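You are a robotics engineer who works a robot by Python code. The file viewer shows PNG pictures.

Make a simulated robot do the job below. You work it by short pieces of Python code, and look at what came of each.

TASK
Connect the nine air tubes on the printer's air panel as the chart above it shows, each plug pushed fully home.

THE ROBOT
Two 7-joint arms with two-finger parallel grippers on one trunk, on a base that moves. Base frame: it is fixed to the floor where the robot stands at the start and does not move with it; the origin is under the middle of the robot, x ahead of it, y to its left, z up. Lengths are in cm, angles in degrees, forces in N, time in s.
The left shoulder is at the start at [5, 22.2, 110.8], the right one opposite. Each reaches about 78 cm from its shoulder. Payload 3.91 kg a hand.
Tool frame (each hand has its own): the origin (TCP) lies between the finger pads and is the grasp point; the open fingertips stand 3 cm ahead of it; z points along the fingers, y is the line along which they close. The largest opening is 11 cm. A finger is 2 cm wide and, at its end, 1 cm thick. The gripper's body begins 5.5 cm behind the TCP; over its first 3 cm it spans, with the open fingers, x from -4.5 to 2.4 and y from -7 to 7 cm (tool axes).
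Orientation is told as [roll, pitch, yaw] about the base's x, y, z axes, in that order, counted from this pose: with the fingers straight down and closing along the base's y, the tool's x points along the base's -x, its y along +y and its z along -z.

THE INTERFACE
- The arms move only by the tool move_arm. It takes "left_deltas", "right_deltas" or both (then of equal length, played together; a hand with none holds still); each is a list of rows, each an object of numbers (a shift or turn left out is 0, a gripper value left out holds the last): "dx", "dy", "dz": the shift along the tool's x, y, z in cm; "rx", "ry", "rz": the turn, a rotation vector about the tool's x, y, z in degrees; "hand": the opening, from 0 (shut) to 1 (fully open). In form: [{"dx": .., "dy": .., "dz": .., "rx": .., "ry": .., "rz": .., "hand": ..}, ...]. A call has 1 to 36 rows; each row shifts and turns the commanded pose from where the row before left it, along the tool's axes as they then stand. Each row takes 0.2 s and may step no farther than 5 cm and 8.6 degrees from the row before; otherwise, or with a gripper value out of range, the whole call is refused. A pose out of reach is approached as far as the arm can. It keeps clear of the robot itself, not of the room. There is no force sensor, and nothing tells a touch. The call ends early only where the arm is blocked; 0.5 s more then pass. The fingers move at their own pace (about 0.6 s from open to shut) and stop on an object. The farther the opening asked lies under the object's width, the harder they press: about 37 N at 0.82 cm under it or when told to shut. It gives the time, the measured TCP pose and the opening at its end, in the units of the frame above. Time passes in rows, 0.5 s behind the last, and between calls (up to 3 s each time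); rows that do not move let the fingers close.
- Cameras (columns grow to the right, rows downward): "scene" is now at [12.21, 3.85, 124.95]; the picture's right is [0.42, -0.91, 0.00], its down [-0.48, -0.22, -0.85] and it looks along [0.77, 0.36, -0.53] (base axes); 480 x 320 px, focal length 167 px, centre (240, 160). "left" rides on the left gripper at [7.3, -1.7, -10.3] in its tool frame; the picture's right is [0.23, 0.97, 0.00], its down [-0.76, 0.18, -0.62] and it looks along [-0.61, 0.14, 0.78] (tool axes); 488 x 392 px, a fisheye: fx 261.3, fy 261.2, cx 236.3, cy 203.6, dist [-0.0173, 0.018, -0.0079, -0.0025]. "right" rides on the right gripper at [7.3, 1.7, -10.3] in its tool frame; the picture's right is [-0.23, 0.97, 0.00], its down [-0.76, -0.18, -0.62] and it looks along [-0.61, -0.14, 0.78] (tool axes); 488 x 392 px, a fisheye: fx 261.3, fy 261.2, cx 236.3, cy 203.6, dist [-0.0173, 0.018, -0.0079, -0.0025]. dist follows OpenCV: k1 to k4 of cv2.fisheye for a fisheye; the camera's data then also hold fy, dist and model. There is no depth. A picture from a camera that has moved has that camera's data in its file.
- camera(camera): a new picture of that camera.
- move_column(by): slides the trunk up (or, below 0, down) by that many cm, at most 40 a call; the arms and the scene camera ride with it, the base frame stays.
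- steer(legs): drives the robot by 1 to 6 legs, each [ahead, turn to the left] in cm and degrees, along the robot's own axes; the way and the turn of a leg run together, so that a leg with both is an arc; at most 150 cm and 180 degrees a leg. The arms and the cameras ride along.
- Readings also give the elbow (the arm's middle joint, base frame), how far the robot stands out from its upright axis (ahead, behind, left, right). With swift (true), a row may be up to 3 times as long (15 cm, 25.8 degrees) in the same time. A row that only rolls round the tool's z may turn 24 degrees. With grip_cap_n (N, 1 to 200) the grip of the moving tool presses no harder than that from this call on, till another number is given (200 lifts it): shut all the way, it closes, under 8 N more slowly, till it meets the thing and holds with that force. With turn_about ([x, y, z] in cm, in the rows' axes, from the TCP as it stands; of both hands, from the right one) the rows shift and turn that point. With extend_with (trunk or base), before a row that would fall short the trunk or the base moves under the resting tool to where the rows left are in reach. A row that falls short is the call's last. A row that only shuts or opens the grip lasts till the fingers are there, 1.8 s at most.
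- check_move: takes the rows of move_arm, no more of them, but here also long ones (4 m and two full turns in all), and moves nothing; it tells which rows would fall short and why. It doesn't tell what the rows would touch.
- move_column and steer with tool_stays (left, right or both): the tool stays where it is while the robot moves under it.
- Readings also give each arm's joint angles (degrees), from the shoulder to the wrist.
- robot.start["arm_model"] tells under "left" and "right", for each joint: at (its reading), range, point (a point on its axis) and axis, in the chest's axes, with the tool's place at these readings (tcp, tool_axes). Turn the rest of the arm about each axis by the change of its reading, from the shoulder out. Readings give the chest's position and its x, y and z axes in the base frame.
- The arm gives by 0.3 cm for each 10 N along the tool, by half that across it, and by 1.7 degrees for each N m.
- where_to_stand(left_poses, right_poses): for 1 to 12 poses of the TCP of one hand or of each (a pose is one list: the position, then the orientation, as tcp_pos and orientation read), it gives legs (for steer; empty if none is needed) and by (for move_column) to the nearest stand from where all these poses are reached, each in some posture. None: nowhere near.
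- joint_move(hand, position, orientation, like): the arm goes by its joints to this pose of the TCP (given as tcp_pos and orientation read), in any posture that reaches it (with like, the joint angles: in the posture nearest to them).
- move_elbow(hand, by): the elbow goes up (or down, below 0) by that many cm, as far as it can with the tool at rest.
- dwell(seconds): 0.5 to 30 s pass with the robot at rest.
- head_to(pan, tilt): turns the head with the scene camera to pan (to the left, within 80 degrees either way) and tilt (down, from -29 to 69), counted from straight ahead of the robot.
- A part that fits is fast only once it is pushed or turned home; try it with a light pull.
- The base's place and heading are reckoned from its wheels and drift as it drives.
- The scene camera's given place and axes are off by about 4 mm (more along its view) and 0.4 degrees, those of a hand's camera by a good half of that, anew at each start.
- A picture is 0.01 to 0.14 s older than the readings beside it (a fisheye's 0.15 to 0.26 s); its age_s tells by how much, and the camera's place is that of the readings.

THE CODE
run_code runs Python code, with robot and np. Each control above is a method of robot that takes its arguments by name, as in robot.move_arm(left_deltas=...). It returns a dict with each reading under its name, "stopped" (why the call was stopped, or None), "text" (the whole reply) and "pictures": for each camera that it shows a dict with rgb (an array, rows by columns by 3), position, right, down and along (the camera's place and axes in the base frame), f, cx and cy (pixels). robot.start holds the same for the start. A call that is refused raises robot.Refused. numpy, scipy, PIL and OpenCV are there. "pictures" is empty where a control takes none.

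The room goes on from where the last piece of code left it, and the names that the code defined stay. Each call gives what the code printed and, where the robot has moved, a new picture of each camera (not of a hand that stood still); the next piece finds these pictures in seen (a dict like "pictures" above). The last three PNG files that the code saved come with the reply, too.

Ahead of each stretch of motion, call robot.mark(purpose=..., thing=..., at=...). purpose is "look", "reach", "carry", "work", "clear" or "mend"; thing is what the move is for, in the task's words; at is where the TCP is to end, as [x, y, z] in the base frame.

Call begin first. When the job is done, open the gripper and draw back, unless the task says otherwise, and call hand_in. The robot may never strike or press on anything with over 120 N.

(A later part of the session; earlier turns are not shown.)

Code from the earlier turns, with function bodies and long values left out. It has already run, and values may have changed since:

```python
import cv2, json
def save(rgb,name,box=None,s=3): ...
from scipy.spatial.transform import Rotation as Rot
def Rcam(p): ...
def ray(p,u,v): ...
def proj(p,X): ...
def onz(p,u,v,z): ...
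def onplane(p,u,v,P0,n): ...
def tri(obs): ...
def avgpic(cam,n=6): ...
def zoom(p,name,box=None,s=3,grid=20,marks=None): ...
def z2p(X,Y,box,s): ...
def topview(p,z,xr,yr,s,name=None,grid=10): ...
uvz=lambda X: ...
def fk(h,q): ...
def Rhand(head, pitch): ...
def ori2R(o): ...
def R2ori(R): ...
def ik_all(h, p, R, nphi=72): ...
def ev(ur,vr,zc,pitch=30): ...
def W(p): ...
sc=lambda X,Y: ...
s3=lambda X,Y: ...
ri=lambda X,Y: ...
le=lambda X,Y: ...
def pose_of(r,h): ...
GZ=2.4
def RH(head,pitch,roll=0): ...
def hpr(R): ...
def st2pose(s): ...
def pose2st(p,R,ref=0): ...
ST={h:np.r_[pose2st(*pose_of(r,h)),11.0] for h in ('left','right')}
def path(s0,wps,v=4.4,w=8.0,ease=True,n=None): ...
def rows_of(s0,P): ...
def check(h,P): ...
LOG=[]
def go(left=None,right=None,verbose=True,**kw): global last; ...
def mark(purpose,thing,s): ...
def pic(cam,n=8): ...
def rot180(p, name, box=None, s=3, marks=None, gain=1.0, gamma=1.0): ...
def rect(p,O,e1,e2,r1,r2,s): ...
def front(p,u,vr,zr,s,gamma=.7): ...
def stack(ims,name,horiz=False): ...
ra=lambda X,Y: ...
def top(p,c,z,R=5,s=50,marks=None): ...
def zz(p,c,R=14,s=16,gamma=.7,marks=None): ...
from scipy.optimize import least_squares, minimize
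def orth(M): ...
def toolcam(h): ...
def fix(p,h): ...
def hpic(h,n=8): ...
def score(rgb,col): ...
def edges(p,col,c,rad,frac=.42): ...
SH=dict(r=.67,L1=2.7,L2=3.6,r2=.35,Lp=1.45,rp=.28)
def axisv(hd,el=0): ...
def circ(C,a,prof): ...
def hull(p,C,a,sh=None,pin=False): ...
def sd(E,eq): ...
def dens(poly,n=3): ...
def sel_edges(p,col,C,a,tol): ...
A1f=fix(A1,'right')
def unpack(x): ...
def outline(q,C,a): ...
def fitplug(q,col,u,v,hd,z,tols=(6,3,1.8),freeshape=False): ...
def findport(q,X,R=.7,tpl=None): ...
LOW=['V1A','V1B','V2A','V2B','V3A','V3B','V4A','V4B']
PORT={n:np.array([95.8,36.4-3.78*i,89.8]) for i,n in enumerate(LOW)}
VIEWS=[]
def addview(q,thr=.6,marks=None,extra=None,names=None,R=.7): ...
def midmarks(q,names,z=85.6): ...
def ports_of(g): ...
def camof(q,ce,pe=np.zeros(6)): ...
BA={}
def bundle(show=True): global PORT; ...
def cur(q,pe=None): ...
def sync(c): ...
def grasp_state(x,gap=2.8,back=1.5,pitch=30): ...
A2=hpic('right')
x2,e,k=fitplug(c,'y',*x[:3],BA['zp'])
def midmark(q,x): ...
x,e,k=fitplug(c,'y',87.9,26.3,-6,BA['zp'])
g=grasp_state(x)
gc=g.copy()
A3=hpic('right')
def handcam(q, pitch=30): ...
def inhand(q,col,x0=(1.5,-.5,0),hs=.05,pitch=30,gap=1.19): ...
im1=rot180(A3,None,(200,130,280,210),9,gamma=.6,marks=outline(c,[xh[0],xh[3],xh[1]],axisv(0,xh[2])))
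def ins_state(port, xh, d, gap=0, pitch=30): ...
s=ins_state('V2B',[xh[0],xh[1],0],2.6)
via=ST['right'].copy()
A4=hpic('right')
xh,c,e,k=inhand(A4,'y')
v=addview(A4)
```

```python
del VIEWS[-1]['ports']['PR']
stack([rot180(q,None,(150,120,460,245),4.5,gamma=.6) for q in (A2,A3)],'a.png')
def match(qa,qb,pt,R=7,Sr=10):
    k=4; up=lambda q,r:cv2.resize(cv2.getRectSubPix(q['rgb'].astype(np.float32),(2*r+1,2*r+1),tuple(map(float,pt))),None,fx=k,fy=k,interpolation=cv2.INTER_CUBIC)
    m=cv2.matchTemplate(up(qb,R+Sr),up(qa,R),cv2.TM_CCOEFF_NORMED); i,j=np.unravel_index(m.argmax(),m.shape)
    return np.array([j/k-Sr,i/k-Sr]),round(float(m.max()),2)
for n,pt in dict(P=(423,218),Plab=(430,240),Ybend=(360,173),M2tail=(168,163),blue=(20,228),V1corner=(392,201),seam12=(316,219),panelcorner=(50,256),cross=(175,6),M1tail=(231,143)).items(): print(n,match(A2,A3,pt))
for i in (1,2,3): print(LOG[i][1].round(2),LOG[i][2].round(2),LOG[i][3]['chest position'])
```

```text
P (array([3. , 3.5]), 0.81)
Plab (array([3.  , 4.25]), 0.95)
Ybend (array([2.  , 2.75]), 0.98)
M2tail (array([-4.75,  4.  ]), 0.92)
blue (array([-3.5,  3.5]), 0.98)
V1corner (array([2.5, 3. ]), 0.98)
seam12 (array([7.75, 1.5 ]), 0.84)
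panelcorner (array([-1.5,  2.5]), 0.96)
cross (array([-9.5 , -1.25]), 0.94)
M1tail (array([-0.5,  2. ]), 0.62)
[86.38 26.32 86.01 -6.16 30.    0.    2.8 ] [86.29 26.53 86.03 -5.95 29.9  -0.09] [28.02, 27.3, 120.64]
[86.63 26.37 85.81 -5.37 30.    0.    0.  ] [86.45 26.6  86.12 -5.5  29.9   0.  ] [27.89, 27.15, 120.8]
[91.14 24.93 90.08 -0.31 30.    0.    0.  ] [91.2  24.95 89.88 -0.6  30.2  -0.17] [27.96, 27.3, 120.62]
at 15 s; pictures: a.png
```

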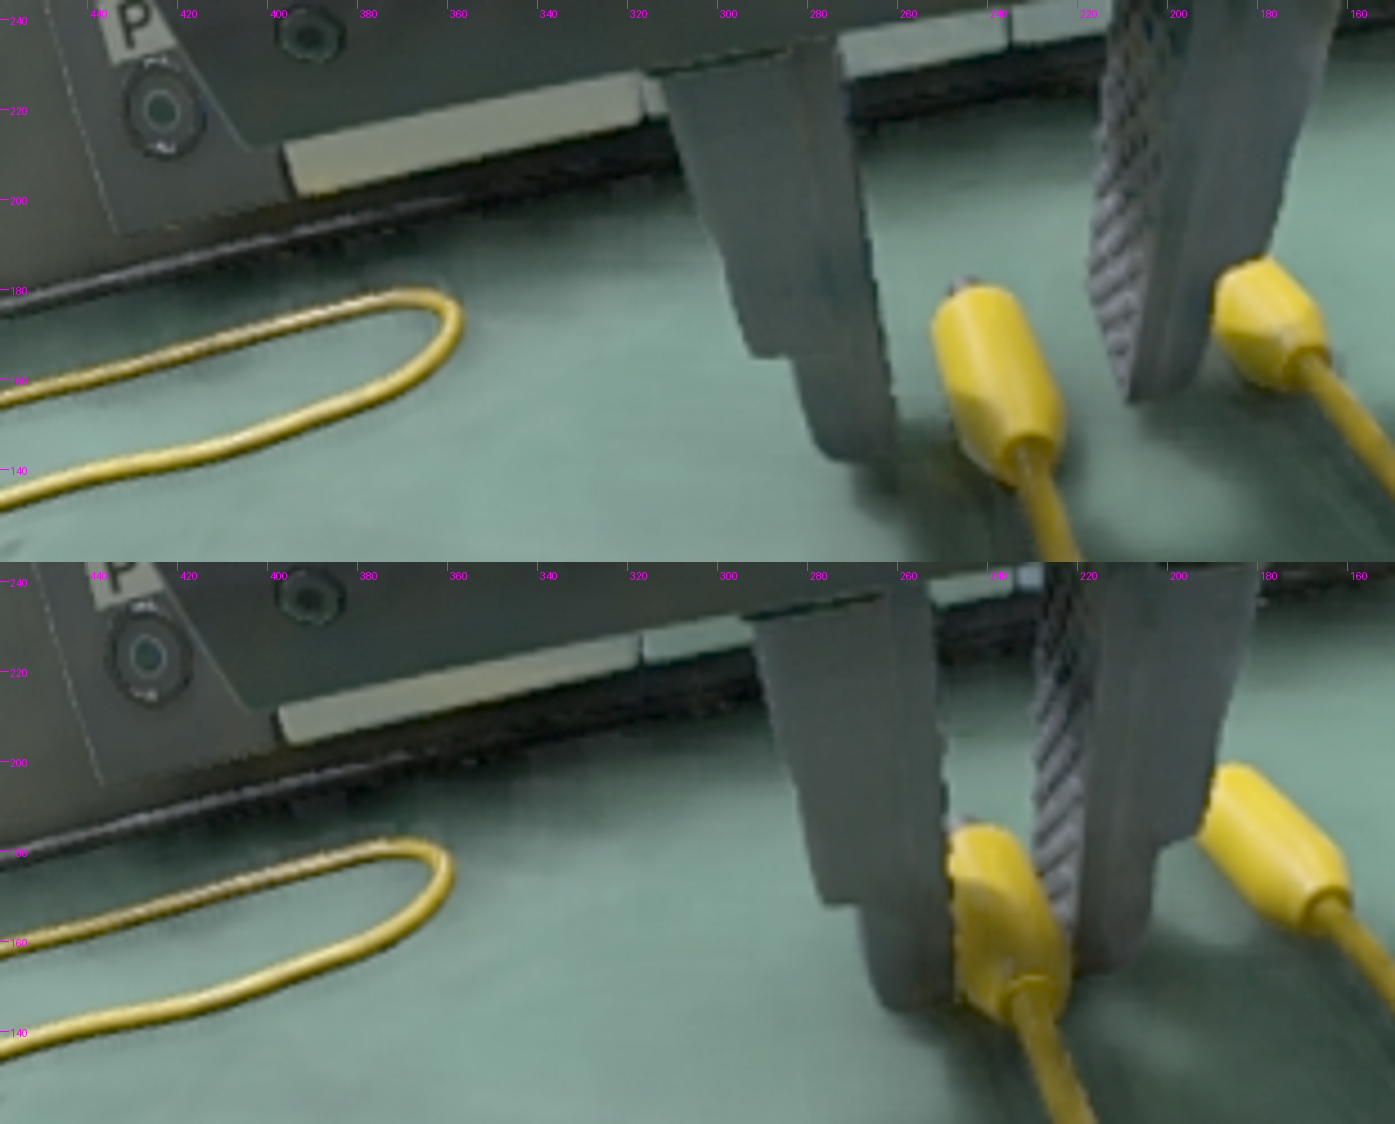

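```python
def score(rgb,col):
    f=rgb.astype(np.float32); R,G,B=f[...,0],f[...,1],f[...,2]
    d={'y':R-B,'b':B-G,'r':R-G}[col]
    return d
def edgefit(c,col,C,a,search=4,skip=None):
    # edge points found along the outline's normals, each at half its own local contrast
    poly,eq=hull(c,C,a); D=dens(poly); i=(D@eq[:,:2].T+eq[:,2]).argmax(1); N=eq[i,:2]
    sc_=score(c['rgb'],col); t=np.arange(-search-2,search+2.01,.25)
    pts=(D[:,None]+t[None,:,None]*N[:,None]).astype(np.float32); prof=cv2.remap(sc_,pts[...,0],pts[...,1],cv2.INTER_CUBIC)
    g=-np.gradient(cv2.GaussianBlur(prof,(9,1),2.0),axis=1); out=[]
    for k in range(len(D)):
        j=8+g[k,8:-8].argmax(); hi=prof[k,max(0,j-8)]; lo=prof[k,min(len(t)-1,j+8)]
        if hi-lo<25 or lo>.45*hi or j in(8,len(t)-9): continue
        seg=prof[k,j-8:j+9]; w=(seg-lo)/(hi-lo); te=t[j-8]+.25*(np.clip(w,0,1).sum()-.5)
        out.append(D[k]+te*N[k])
    return np.array(out).reshape(-1,2)
def notube(c,E,C,a):
    tl=proj(c,C-np.outer(np.linspace(SH['L2'],SH['L2']+2,12),a)); pr=c['f']/np.linalg.norm(C-c['position'])
    return E[np.min(np.linalg.norm(E[:,None]-tl[None],axis=2),1)>.4*pr+.5]
def fitplug2(c,col,u,v,hd,z,free=False,el=0):
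    x=np.array([u,v,hd,SH['r'],SH['L1'],SH['L2'],SH['r2']],float); w=.02 if free else 10
    for sr in (4,2.5,2):
        C,a=np.array([x[0],x[1],z]),axisv(x[2],el); E=notube(c,edgefit(c,col,C,a,sr),C,a)
        f=lambda x:np.r_[sd(E,hull(c,[x[0],x[1],z],axisv(x[2],el),dict(r=x[3],L1=x[4],L2=x[5],r2=x[6]))[1]),(x[3:]-[SH['r'],SH['L1'],SH['L2'],SH['r2']])*np.array([10,20,20,100])*w]
        s=least_squares(f,x,loss='soft_l1',f_scale=.7); x=s.x
    return x,float(np.median(np.abs(s.fun))),len(E)
c1=cur(A1f,BA['pe'][0]); c2=cur(A2,BA['pe'][3]); c4=cur(A4,BA['pe'][4])
for c,g in ((c1,(87.9,26.2,-6)),(c1,(88.1,22.3,-5)),(c2,(87.9,26.2,-6)),(c4,(88.1,22.3,-5))):
    x,e,k=fitplug2(c,'y',*g,BA['zp'],True); print(x.round(2),round(e,2),k)
def inhand(q,col,x0=(1.5,-.25,0),hs=1.,pitch=30,gap=1.19,es=1.):
    c=handcam(q,pitch); R=Rhand(0,pitch); sg=1 if q['h']=='right' else -1
    fe=proj(c,c['p_t']+np.array([[.95,sg*gap/2,z] for z in np.linspace(-1,3.1,60)])@R.T)
    x=np.array(x0,float)
    for sr in (5,2.5,2):
        C,a=np.array([x[0],0,x[1]]),axisv(0,x[2]); E=notube(c,edgefit(c,col,C,a,sr),C,a); E=E[np.min(np.linalg.norm(E[:,None]-fe[None],axis=2),1)>3]
        f=lambda x:np.r_[sd(E,hull(c,[x[0],0,x[1]],axisv(0,x[2]))[1]),(x[1]-x0[1])/hs,(x[2]-x0[2])/es]
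        s=least_squares(f,x,loss='soft_l1',f_scale=.7); x=s.x
    return x,c,float(np.median(np.abs(s.fun))),E
ims=[]
for q in (A3,A4):
    xh,c,e,E=inhand(q,'y'); print(xh.round(2),e,len(E)); R=Rhand(0,30)
    ims.append(rot180(q,None,(200,130,280,210),9,gamma=.6,marks=np.vstack([outline(c,[xh[0],0,xh[1]],axisv(0,xh[2])),proj(c,c['p_t']+np.array([[.95,y,3] for y in(-.595,.595)]+[[.95,y,1] for y in(-.595,.595)])@R.T)])))
stack(ims,'a.png',True)
```

```text
[87.91 26.22 -6.02  0.66  2.5   3.48  0.37] 0.08 53
[88.17 22.39 -4.21  0.67  2.42  3.42  0.37] 0.07 51
[87.94 26.27 -6.05  0.67  2.3   3.46  0.37] 0.13 66
[88.19 22.42 -3.67  0.68  2.5   3.42  0.36] 0.06 87
[ 1.3  -0.14  1.98] 0.11478301090503606 39
[ 1.29 -0.14  2.04] 0.1208234404295041 39
at 15 s; pictures: a.png
```

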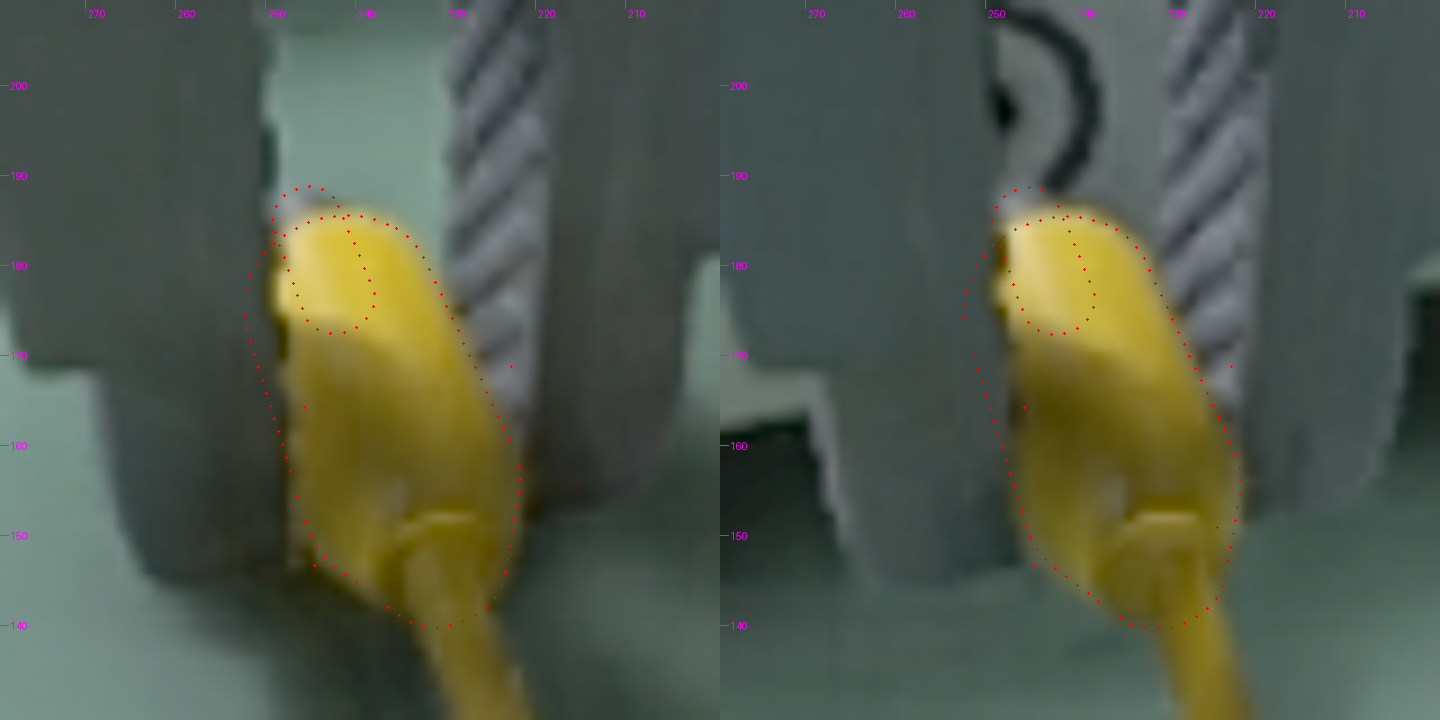

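```python
SH.update(r=.67,L1=2.45,L2=3.44,r2=.37,Lp=1.3,rp=.25)
bundle(False)
xh,c,e,E=inhand(A4,'y'); print(xh.round(2),e)
c4=cur(A4,BA['pe'][4]); sync(c4); print(ST['right'].round(2),PORT['V2B'].round(2))
def tipinfo(c,xh,port,pitch=30):
    Rl=c['R_t']@Rhand(0,pitch).T; G=c['p_t']+GZ*c['R_t'][:,2]; C=G+Rl@[xh[0],0,xh[1]]; a=Rl@axisv(0,xh[2])
    Ry=Rot.from_euler('z',-BA['g'][3],degrees=True).as_matrix(); a=Ry@a
    return dict(shoulder=(Ry@(C-PORT[port])).round(2),tip=(Ry@(C-PORT[port])+SH['Lp']*a).round(2),head=round(float(np.degrees(np.arctan2(a[1],a[0]))),1),el=round(float(np.degrees(np.arcsin(a[2]))),1))
print(tipinfo(c4,xh,'V2B'))
```

```text
[ 1.42 -0.22  0.61] 0.177869336775764
[91.19 24.91 89.79 -0.61 30.16 -0.08  0.  ] [95.73 24.95 89.74]
{'shoulder': array([-3.11, -0.06, -0.17]), 'tip': array([-1.81, -0.07, -0.15]), 'head': -0.5, 'el': 0.8}
at 15 s; pictures: none, as the robot has not moved
```

```python
def locate(q,thr=.6,names=None,R=.7,extra=None,show=True):
    # camera pose against the panel from the visible port rings, with the readings as a prior
    c0=cur(q); ob={}
    for n,X in PORT.items():
        if names is not None and n not in names: continue
        if not visible(c0,X): continue
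        o=findport(c0,X,R)
        if o and o[2]>(thr if n in LOW else thr-.15): ob[n]=(o[1],.15 if o[2]>.85 else .35)
    if extra: ob.update(extra)
    if not ob: print('no ports seen'); return c0,ob
    X=np.array([PORT[n] for n in ob]); uv=np.array([o[0] for o in ob.values()]); sg=np.array([o[1] for o in ob.values()])[:,None]
    s=least_squares(lambda e:np.r_[e/[.13,.13,.13,.1,.1,.1],((proj(cur(q,e),X)-uv)/sg).ravel()],np.zeros(6),loss='soft_l1',f_scale=2)
    if show: print('ports',list(ob),'pose corr',s.x.round(2),'res',np.abs(s.fun[6:]).max().round(1))
    return cur(q,s.x),ob
def visible(c,X):
    # below the gripper's body in the picture?
    u,v=proj(c,X); h=c['h']
    if h=='left': u=236.3*2-u
    return v<np.interp(u,[55,72,78,400,435,450],[400,262,255,206,255,400])-3
mark('work','yellow tube plug into V2 B',ins_state('V2B',xh,0))
go(right=[ins_state('V2B',xh,d) for d in (2.2,1.5,1.1,.85)])
A5=hpic('right'); c5,ob=locate(A5); xh5,c,e,E=inhand(A5,'y',xh); print(xh5.round(2),e, tipinfo(c5,xh,'V2B'))
rot180(A5,'a.png',(150,120,340,230),7,gamma=.6,marks=outline(c,[xh[0],0,xh[1]],axisv(0,xh[2])))
```

```text
right cmd [93.46 24.95 89.98 -0.15 29.39  0.    0.  ] meas-cmd [ 0.03  0.1   0.26  0.2  -0.19 -0.09] gap 1.19 q [81.5, -3.1, -101.6, 55.9, -119.0, 63.3, -110.3] elbow [ 67.   2. 116.] chest z 120.63 t 16.1
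ports ['V1A', 'V1B', 'V2A', 'V3A', 'V3B', 'V4A', 'V4B', 'P', 'LC', 'PC'] pose corr [ 0.01 -0.13 -0.13  0.01  0.    0.07] res 8.6
[ 1.38 -0.2   1.12] 0.18428586275345538 {'shoulder': array([-0.87,  0.02,  0.13]), 'tip': array([0.43, 0.03, 0.13]), 'head': 0.3, 'el': -0.2}
at 17 s; pictures: scene, right, a.png
```

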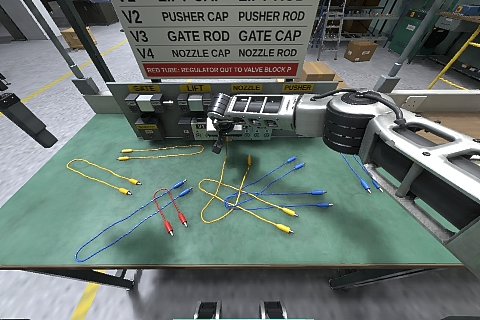

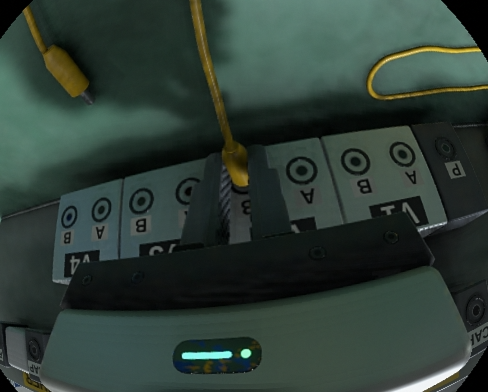

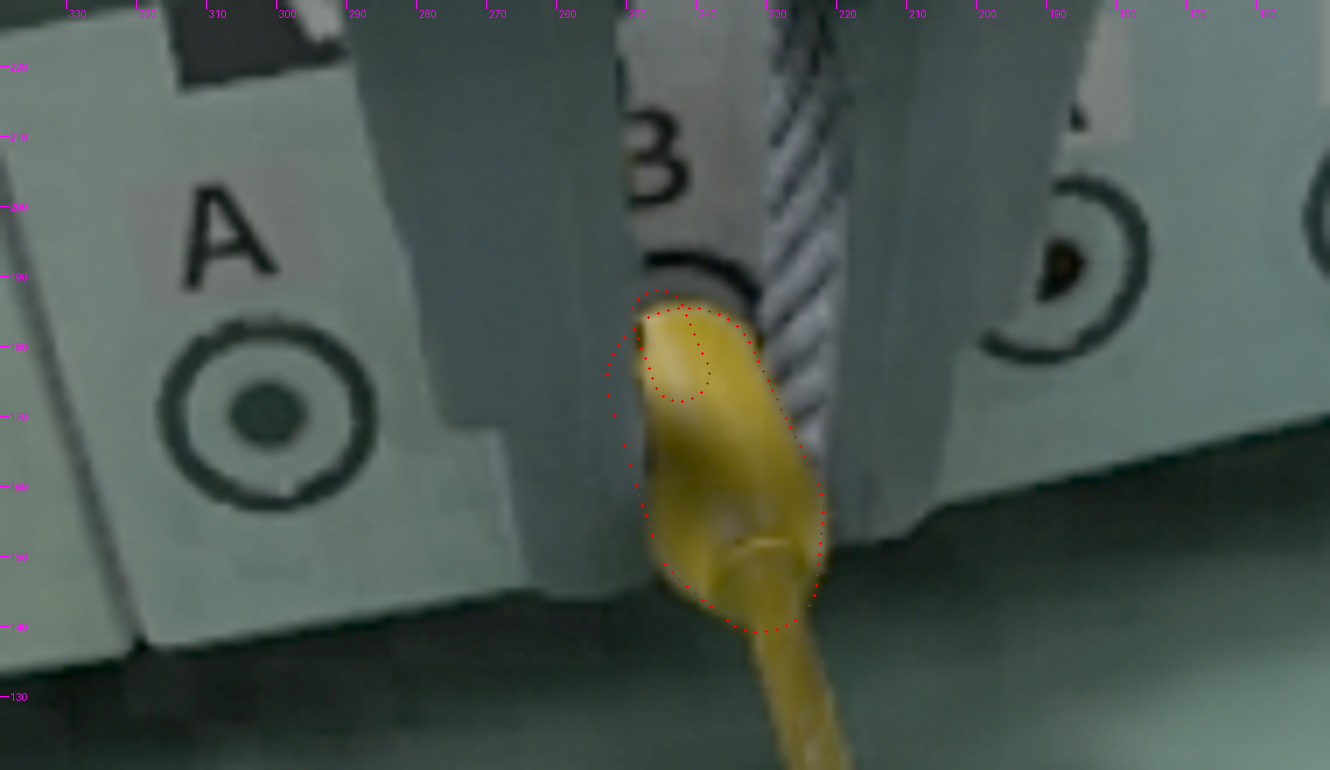

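```python
VIEWS.append(dict(q=A5,ports={k:(v if k in LOW+['P'] and k!='V3A' else (v[0],.6)) for k,v in ob.items()},marks={})); bundle()
c5=cur(A5,BA['pe'][-1]); print(tipinfo(c5,xh,'V2B'), tipinfo(cur(A4,BA['pe'][4]),xh,'V2B'))
print({k:(proj(c5,PORT[k])-v[0]).round(1) for k,v in ob.items()})
```

```text
g [95.69 23.09 89.81 -0.16  3.79 17.4  -0.01 -0.1  31.43 -0.   -0.05  0.06 11.65 32.89  8.02 17.04] 
 +- [0.09 0.05 0.07 0.13 0.01 0.08 0.02 0.06 0.22 0.05 0.17 0.07 0.05 0.14 0.11 0.07]
L [ 0.23 -0.02 -0.04 -0.04 -0.2  -0.06] R [ 0.14 -0.1  -0.05 -0.03 -0.1  -0.17] finger,zp [ 0.95  3.   85.61] 0.1 rms 0.71 max 4.9
[[ 0.07  0.09  0.05  0.01 -0.07  0.04]
 [-0.09 -0.01  0.35  0.03 -0.04  0.06]
 [ 0.04 -0.01 -0.08  0.11  0.01 -0.13]
 [ 0.   -0.1  -0.08  0.   -0.    0.04]]
{'shoulder': array([-0.85,  0.02,  0.12]), 'tip': array([0.45, 0.02, 0.11]), 'head': 0.3, 'el': -0.1} {'shoulder': array([-3.08, -0.06, -0.18]), 'tip': array([-1.78, -0.07, -0.16]), 'head': -0.5, 'el': 0.8}
{'V1A': array([ 0., -0.]), 'V1B': array([-0., -0.]), 'V2A': array([-0.,  0.]), 'V3A': array([0.3, 0.2]), 'V3B': array([-0. ,  0.1]), 'V4A': array([ 0., -0.]), 'V4B': array([ 0., -0.]), 'P': array([ 0.1, -0.2]), 'LC': array([-0.1,  0.1]), 'PC': array([-0.5, -0.2])}
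at 17 s; pictures: none, as the robot has not moved
```

```python
def fwd(s,d):
    s=np.array(s,float); s[:3]+=d*axisv(BA['g'][3]); return s
s0=ST['right'].copy()
go(right=[fwd(s0,.4),fwd(s0,.8),fwd(s0,1.1)])
A6=hpic('right'); c6,ob=locate(A6); xh6,c,e,E=inhand(A6,'y',xh); print(xh6.round(2),e, tipinfo(c6,xh,'V2B'))
rot180(A6,'a.png',(150,110,340,220),7,gamma=.6,marks=outline(c,[xh[0],0,xh[1]],axisv(0,xh[2])))
```

```text
right cmd [94.56 24.95 89.98 -0.15 29.39  0.    0.  ] meas-cmd [-0.41  0.06  0.29 -0.15 -0.49 -0.18] gap 1.19 q [81.1, -4.8, -101.2, 51.6, -117.7, 62.9, -113.0] elbow [ 67.   3. 116.] chest z 120.56 t 17.7
ports ['V1A', 'V1B', 'V2A', 'V3A', 'V3B', 'V4A', 'V4B', 'P', 'PC'] pose corr [-0.13 -0.11 -0.14 -0.01 -0.05  0.08] res 1.5
[ 1.37 -0.21  0.93] 0.16353937379790295 {'shoulder': array([-0.24,  0.02,  0.13]), 'tip': array([1.06, 0.03, 0.12]), 'head': 0.1, 'el': -0.5}
at 18 s; pictures: scene, right, a.png
```

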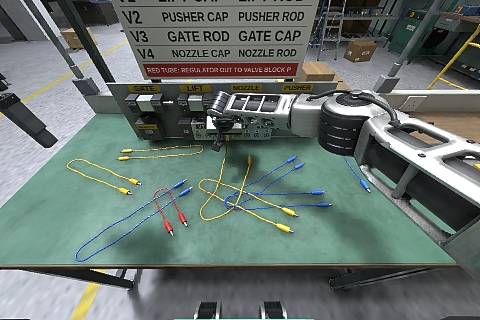

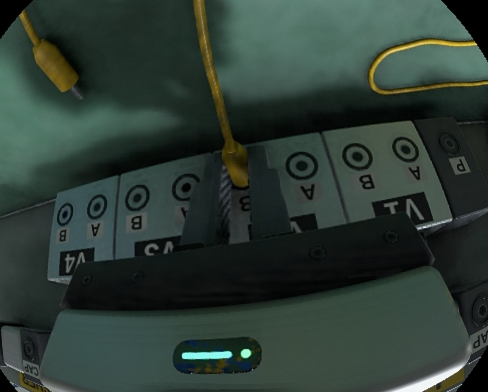

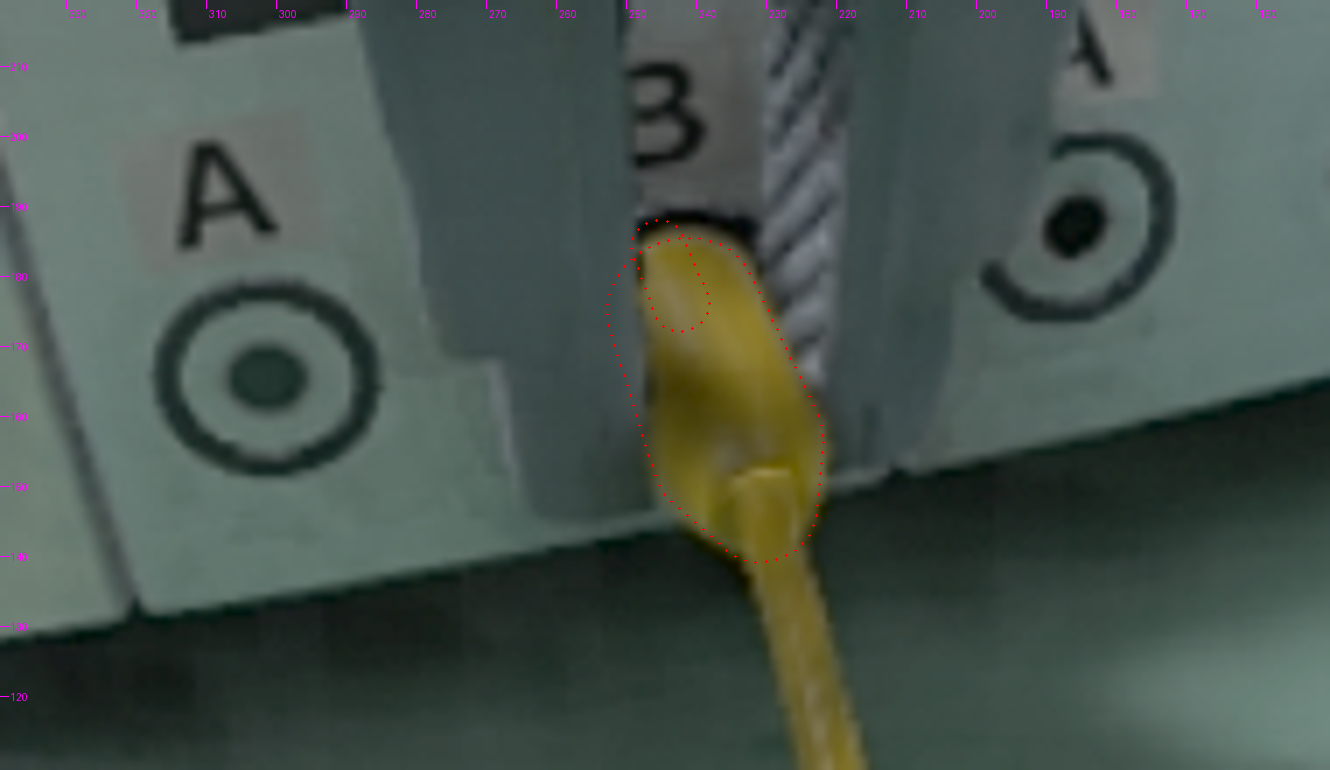

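```python
s1=ST['right'].copy()
go(right=[fwd(s1,-.4),fwd(s1,-.7)])
A7=hpic('right'); c7,ob=locate(A7); xh7,c,e,E=inhand(A7,'y',xh); print(xh7.round(2),e, tipinfo(c7,xh,'V2B'))
rot180(A7,'a.png',(150,110,340,220),7,gamma=.6,marks=outline(c,[xh[0],0,xh[1]],axisv(0,xh[2])))
```

```text
right cmd [93.86 24.95 89.98 -0.15 29.39  0.    0.  ] meas-cmd [ 0.28  0.07  0.26  0.1   0.01 -0.09] gap 1.19 q [81.3, -4.1, -101.5, 53.5, -118.8, 62.7, -111.5] elbow [ 67.   2. 116.] chest z 120.73 t 18.3
ports ['V1A', 'V1B', 'V2A', 'V3A', 'V3B', 'V4A', 'V4B', 'P', 'PC'] pose corr [-0.08 -0.08 -0.06 -0.1  -0.02 -0.01] res 0.8
[ 1.38 -0.2   0.98] 0.12854530911556594 {'shoulder': array([-0.18,  0.02,  0.12]), 'tip': array([1.12, 0.02, 0.12]), 'head': 0.1, 'el': 0.1}
at 18 s; pictures: scene, a.png
```

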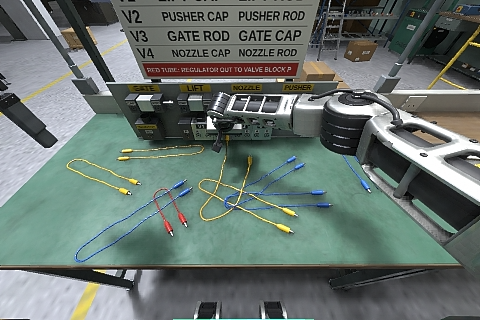

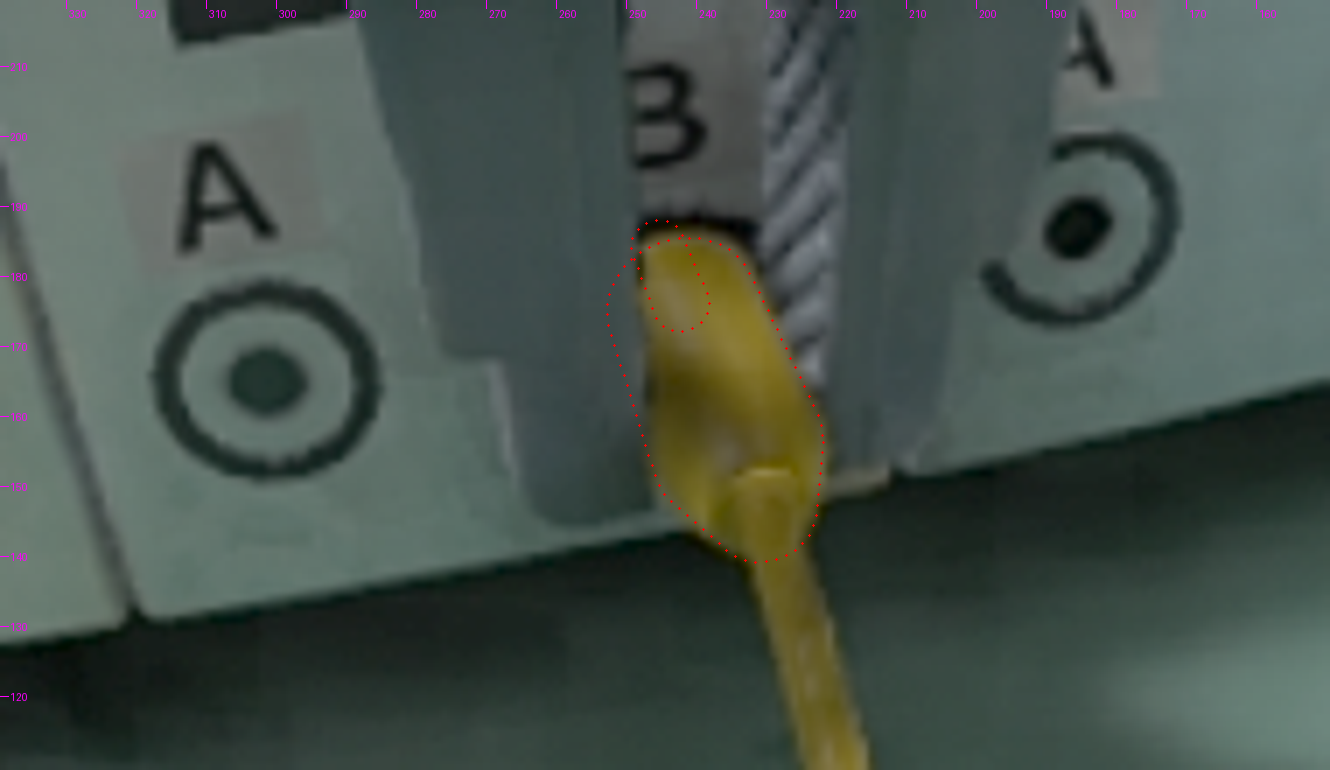

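```python
VIEWS.append(dict(q=A7,ports={k:(v if k in LOW+['P'] and k!='V3A' else (v[0],.6)) for k,v in ob.items()},marks={}))
VIEWS[3]['marks']={}; bundle()
ZP=85.6
def guess(c,tip,tail,z=None):
    z=z or ZP; a=onz(c,*tip,z); b=onz(c,*tail,z); d=a-b; hd=np.degrees(np.arctan2(d[1],d[0])); m=(a+b)/2+(SH['L2']-SH['Lp'])/2*axisv(hd)
    return m[0],m[1],hd
c7=cur(A7,BA['pe'][-1]); g=guess(c7,(82,98),(37,43)); print(g)
x,e,k=fitplug2(c7,'y',*g,ZP); print(x.round(2),e,k)
rot180(A7,'a.png',(0,0,200,150),5,gamma=.7,marks=outline(c7,[x[0],x[1],ZP],axisv(x[2])))
sc1=pic('scene'); zoom(sc1,'b.png',(150,110,400,260),6)
```

```text
g [95.7  23.09 89.82 -0.12  3.79 17.43 -0.01 -0.07 31.45 -0.   -0.06  0.06 11.66 32.9   8.03 17.04] 
 +- [0.09 0.04 0.07 0.13 0.01 0.08 0.02 0.05 0.22 0.05 0.17 0.07 0.05 0.14 0.11 0.07]
L [ 0.23 -0.01 -0.05 -0.03 -0.2  -0.07] R [ 0.15 -0.1  -0.05 -0.02 -0.11 -0.2 ] finger,zp [ 0.95  3.   85.63] 0.1 rms 0.67 max 4.9
[[-0.01  0.08  0.34  0.05 -0.04  0.03]
 [ 0.04 -0.01 -0.07  0.13  0.01 -0.12]
 [ 0.01 -0.1  -0.07  0.02 -0.    0.05]
 [-0.07 -0.08 -0.05 -0.08  0.   -0.01]]
(np.float64(87.8173720649298), np.float64(16.697839749926487), np.float64(-2.4276952369540457))
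[87.65 16.63 -2.07  0.68  2.45  3.44  0.37] 0.11927623902294648 86
at 18 s; pictures: a.png, b.png
```

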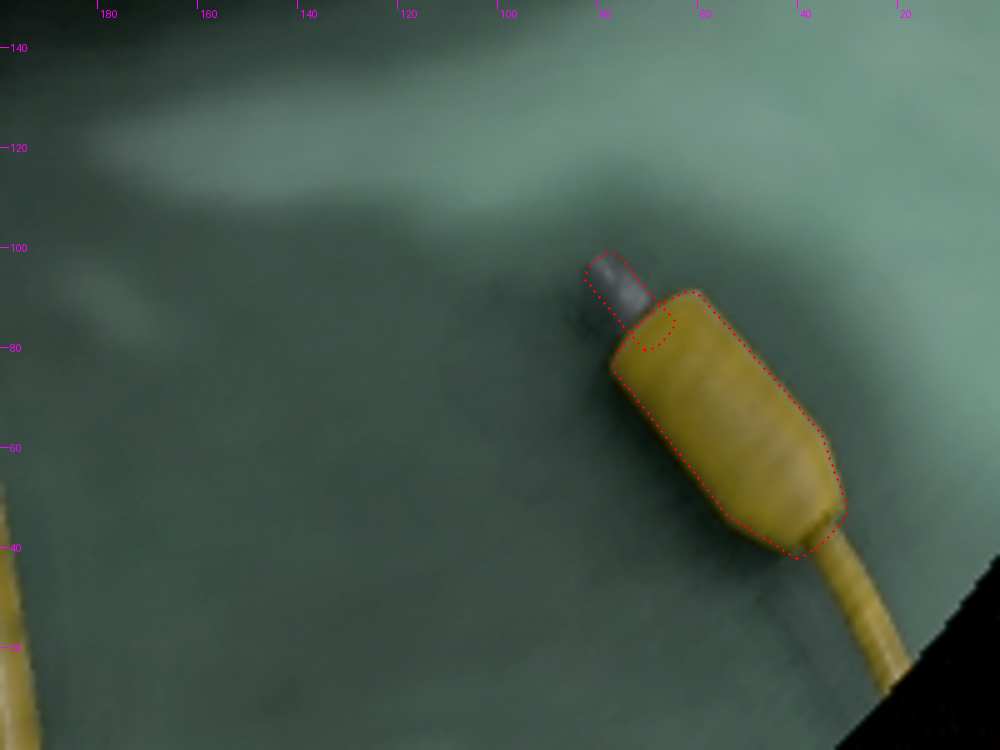

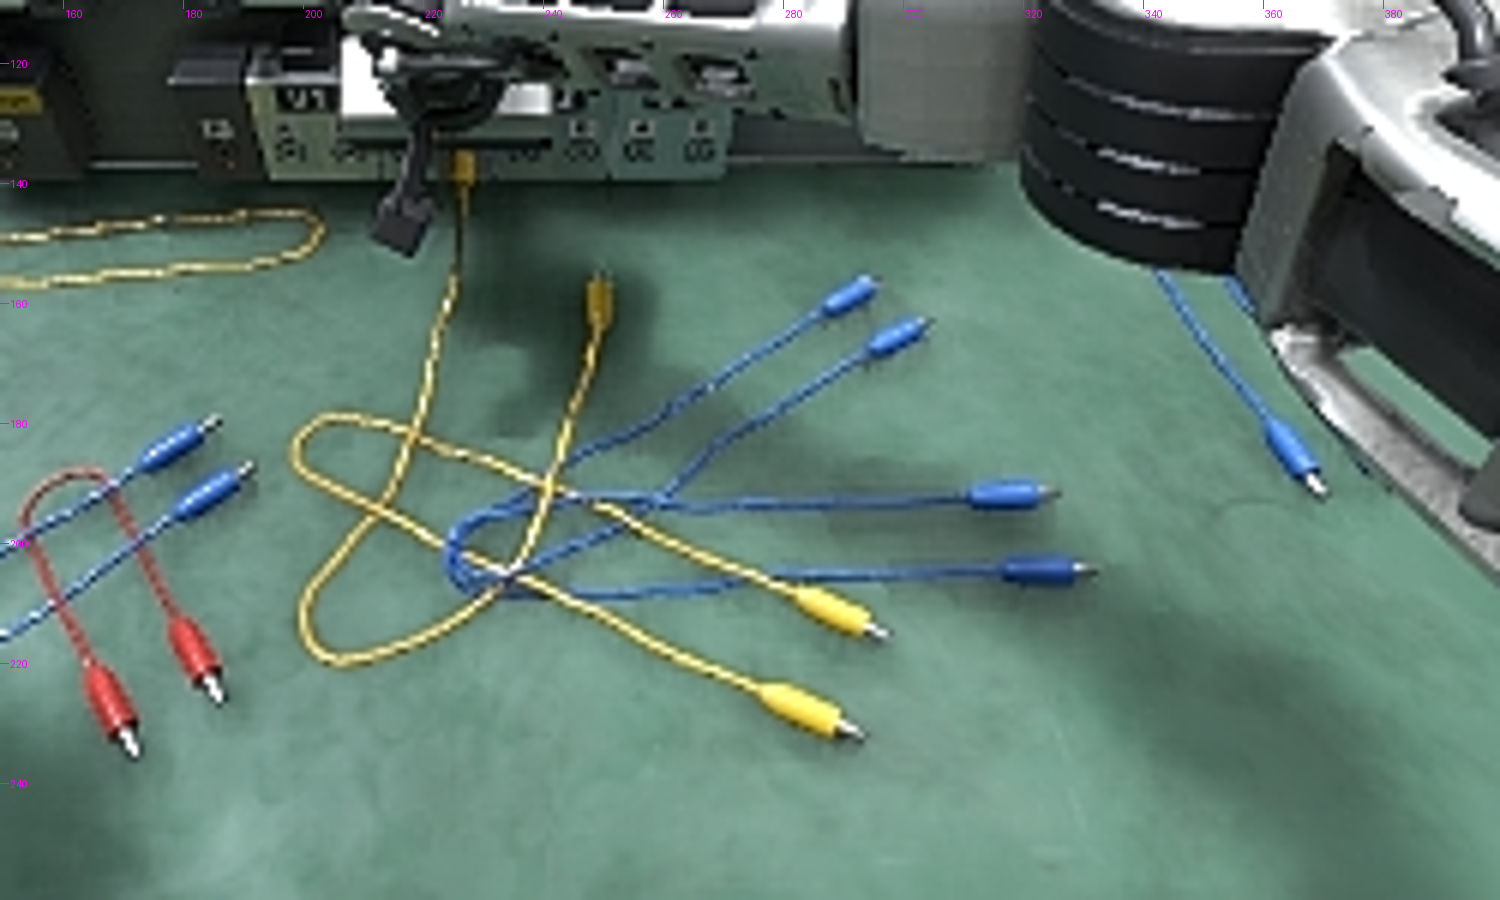

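```python
BA['zp']=ZP; GH=.27
def back(s,d,gap=None,up=0):
    s=np.array(s,float); s[:3]-=d*RH(*s[3:6])[:,2]; s[2]+=up
    if gap is not None: s[6]=gap
    return s
def release(h,neutral=0.):
    s=fwd(ST[h],neutral); s[6]=2.7
    return [s,s]
mark('clear','yellow tube plug in V2 B',back(ST['right'],3))
g=grasp_state(x); pre=back(g,4.0)
R_=release('right',.25); go(right=R_,verbose=False)
mark('reach','yellow tube plug for PUSHER ROD',g)
w1=back(ST['right'],3.2); w2=(w1+pre)/2; w2[2]=w1[2]+.3
go(right=path(ST['right'],[w1,w2,pre],v=3))
B1=hpic('right'); c,ob=locate(B1); x,e,k=fitplug2(c,'y',*x[:3],ZP); print(x.round(2),e,k)
rot180(B1,'a.png',(40,60,488,300),3.3,gamma=.7,marks=outline(c,[x[0],x[1],ZP],axisv(x[2])))
```

```text
right cmd [84.16 16.76 89.33 -2.07 30.    0.    2.8 ] meas-cmd [-0.09  0.    0.17  0.27  0.    0.35] gap 2.73 q [83.9, 18.9, -106.7, 96.5, -129.8, 70.1, -88.1] elbow [ 67.  -9. 117.] chest z 120.74 t 20.8
ports ['V1A', 'V1B', 'V2A', 'P'] pose corr [ 0.28  0.07  0.32  0.02 -0.03 -0.04] res 0.7
[87.54 16.54 -2.24  0.67  2.45  3.44  0.37] 0.08361636251569848 61
at 21 s; pictures: scene, right, a.png
```

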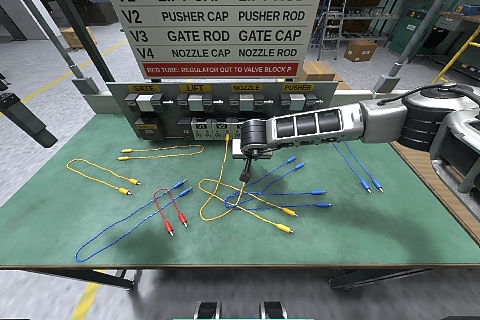

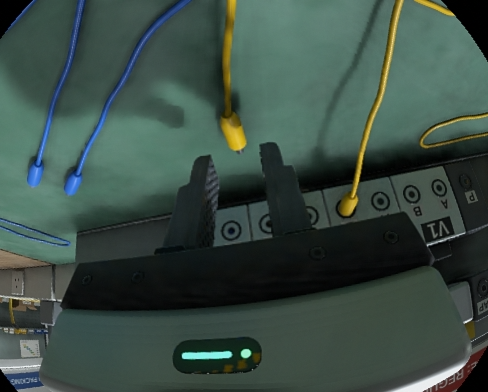

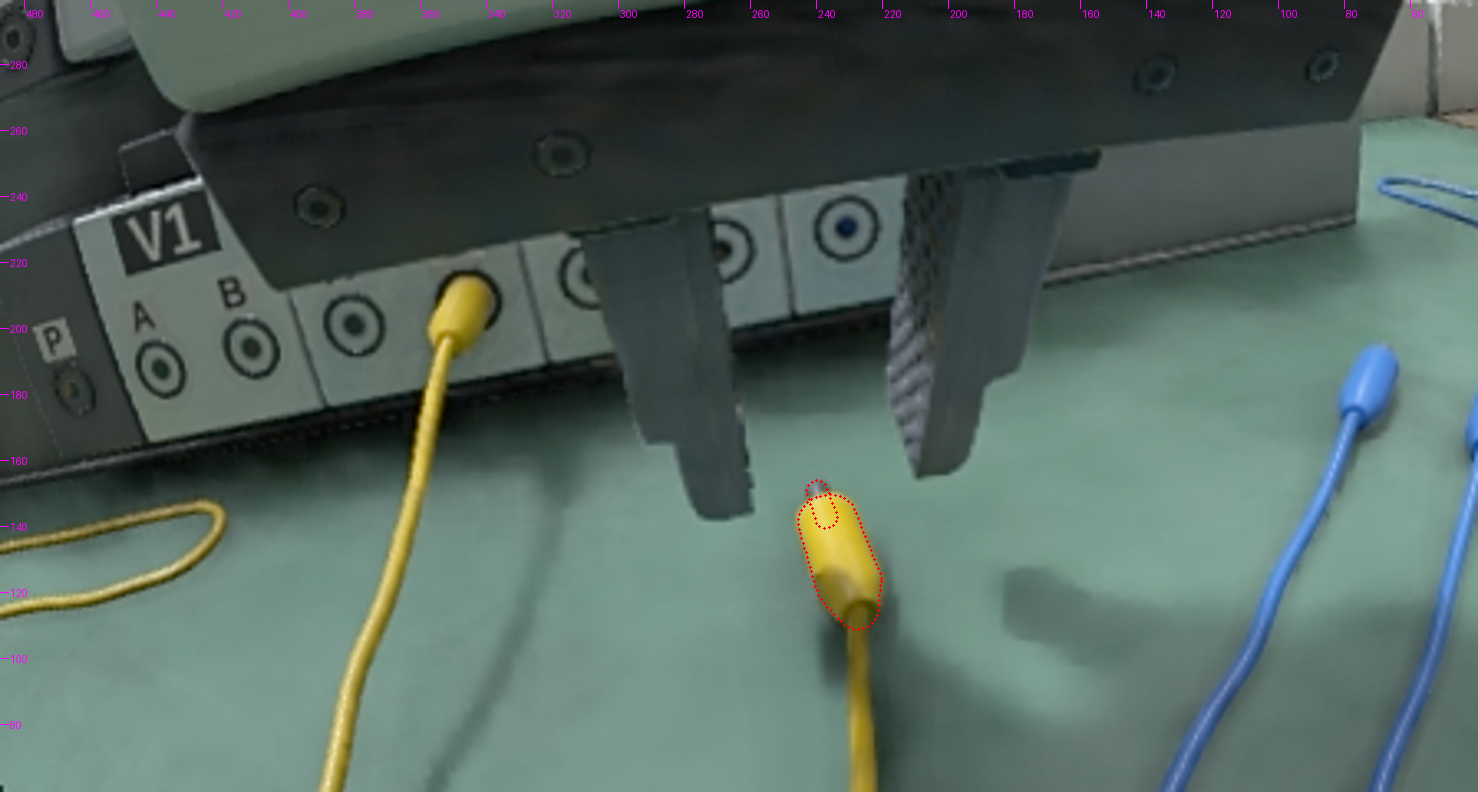

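```python
def visible(c,X):
    u,v=proj(c,X)
    if c['h']=='left': u=487-u-14
    return v<np.interp(u,[40,55,76,78,155,240,313,400,432,450,470],[400,330,270,262,253,242,229,212,262,290,400])-9
def seated(c,col,port):
    a=axisv(BA['g'][3]); d=np.zeros(1)
    for sr in (4,2.5):
        C=PORT[port]+d[0]*a; E=notube(c,edgefit(c,col,C,a,sr),C,a)
        s=least_squares(lambda d:sd(E,hull(c,PORT[port]+d[0]*a,a)[1]),d,loss='soft_l1',f_scale=.7); d=s.x
    return round(float(d[0]),2),round(float(np.median(np.abs(s.fun))),2),len(E)
c,ob=locate(B1); print('seat',seated(c,'y','V2B'))
x,e,k=fitplug2(c,'y',*x[:3],ZP); sync(c); print(x.round(2),ST['right'].round(2))
def grab(h,x,**kw):
    g=grasp_state(x,gap=ST[h][6],**kw); gc=g.copy(); gc[6]=0
    r=go(**{h:np.vstack([path(ST[h],[g],v=2.5),gc])}); assert 1.05<r[h+'_finger_gap']<1.35,'grip'
    return r
grab('right',x)
XH=np.array([1.5,-.33,0])
s=ins_state('PR',XH,3.2); print(PORT['PR'],s)
mark('carry','yellow tube plug to PUSHER ROD',ins_state('PR',XH,0))
w1=ST['right'].copy(); w1[:3]+=[-.3,-1,4]; w2=fwd(s,-3.5); w2[1]+=3; w2[2]-=1
P=path(ST['right'],[w1,w2,s]); print(check('right',P)); go(right=P)
B2=hpic('right'); xh,c,e,E=inhand(B2,'y',XH,hs=.01); print(xh.round(2),e, inhand(B2,'y',XH)[0].round(2))
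c,ob=locate(B2)
rot180(B2,'a.png',(100,0,488,260),3.8,gamma=.6,marks=proj(c,np.array(list(PORT.values()))))
```

```text
ports ['V1A', 'V1B', 'V2A', 'V4A', 'P'] pose corr [ 0.41  0.13  0.28  0.03 -0.03  0.02] res 0.5
seat (0.0, 0.43, 37)
[87.62 16.6  -2.19  0.67  2.45  3.44  0.37] [84.46 16.92 89.64 -1.84 29.99  0.21  2.8 ]
right cmd [86.12 16.66 85.87 -2.19 30.    0.    0.  ] meas-cmd [-0.4  -0.03  0.13 -0.26  0.1   0.09] gap 1.23 q [80.2, 16.5, -108.3, 88.9, -132.1, 66.0, -89.3] elbow [ 66.  -8. 115.] chest z 120.66 t 22.2
[ 95.69618039  -3.14772085 101.48413259] [ 90.99619155  -3.13748227 101.81413259  -0.12481437  30.           0.           0.        ]
every row is in reach
right cmd [ 91.    -3.14 101.81  -0.12  30.     0.     0.  ] meas-cmd [-0.32 -0.04 -0.12 -0.13 -0.1  -0.09] gap 1.23 q [97.5, 48.6, -101.1, 96.4, -109.4, 64.7, -126.3] elbow [ 59. -23. 123.] chest z 120.71 t 24.3
[ 1.61 -0.33  0.11] 0.22579564845634081 [ 1.6  -0.32  0.13]
ports ['V2A', 'V3A', 'V3B', 'V4A', 'V4B', 'NR', 'PC'] pose corr [ 0.06 -0.06 -0.2   0.11  0.01  0.03] res 6.6
at 25 s; pictures: scene, right, a.png
```

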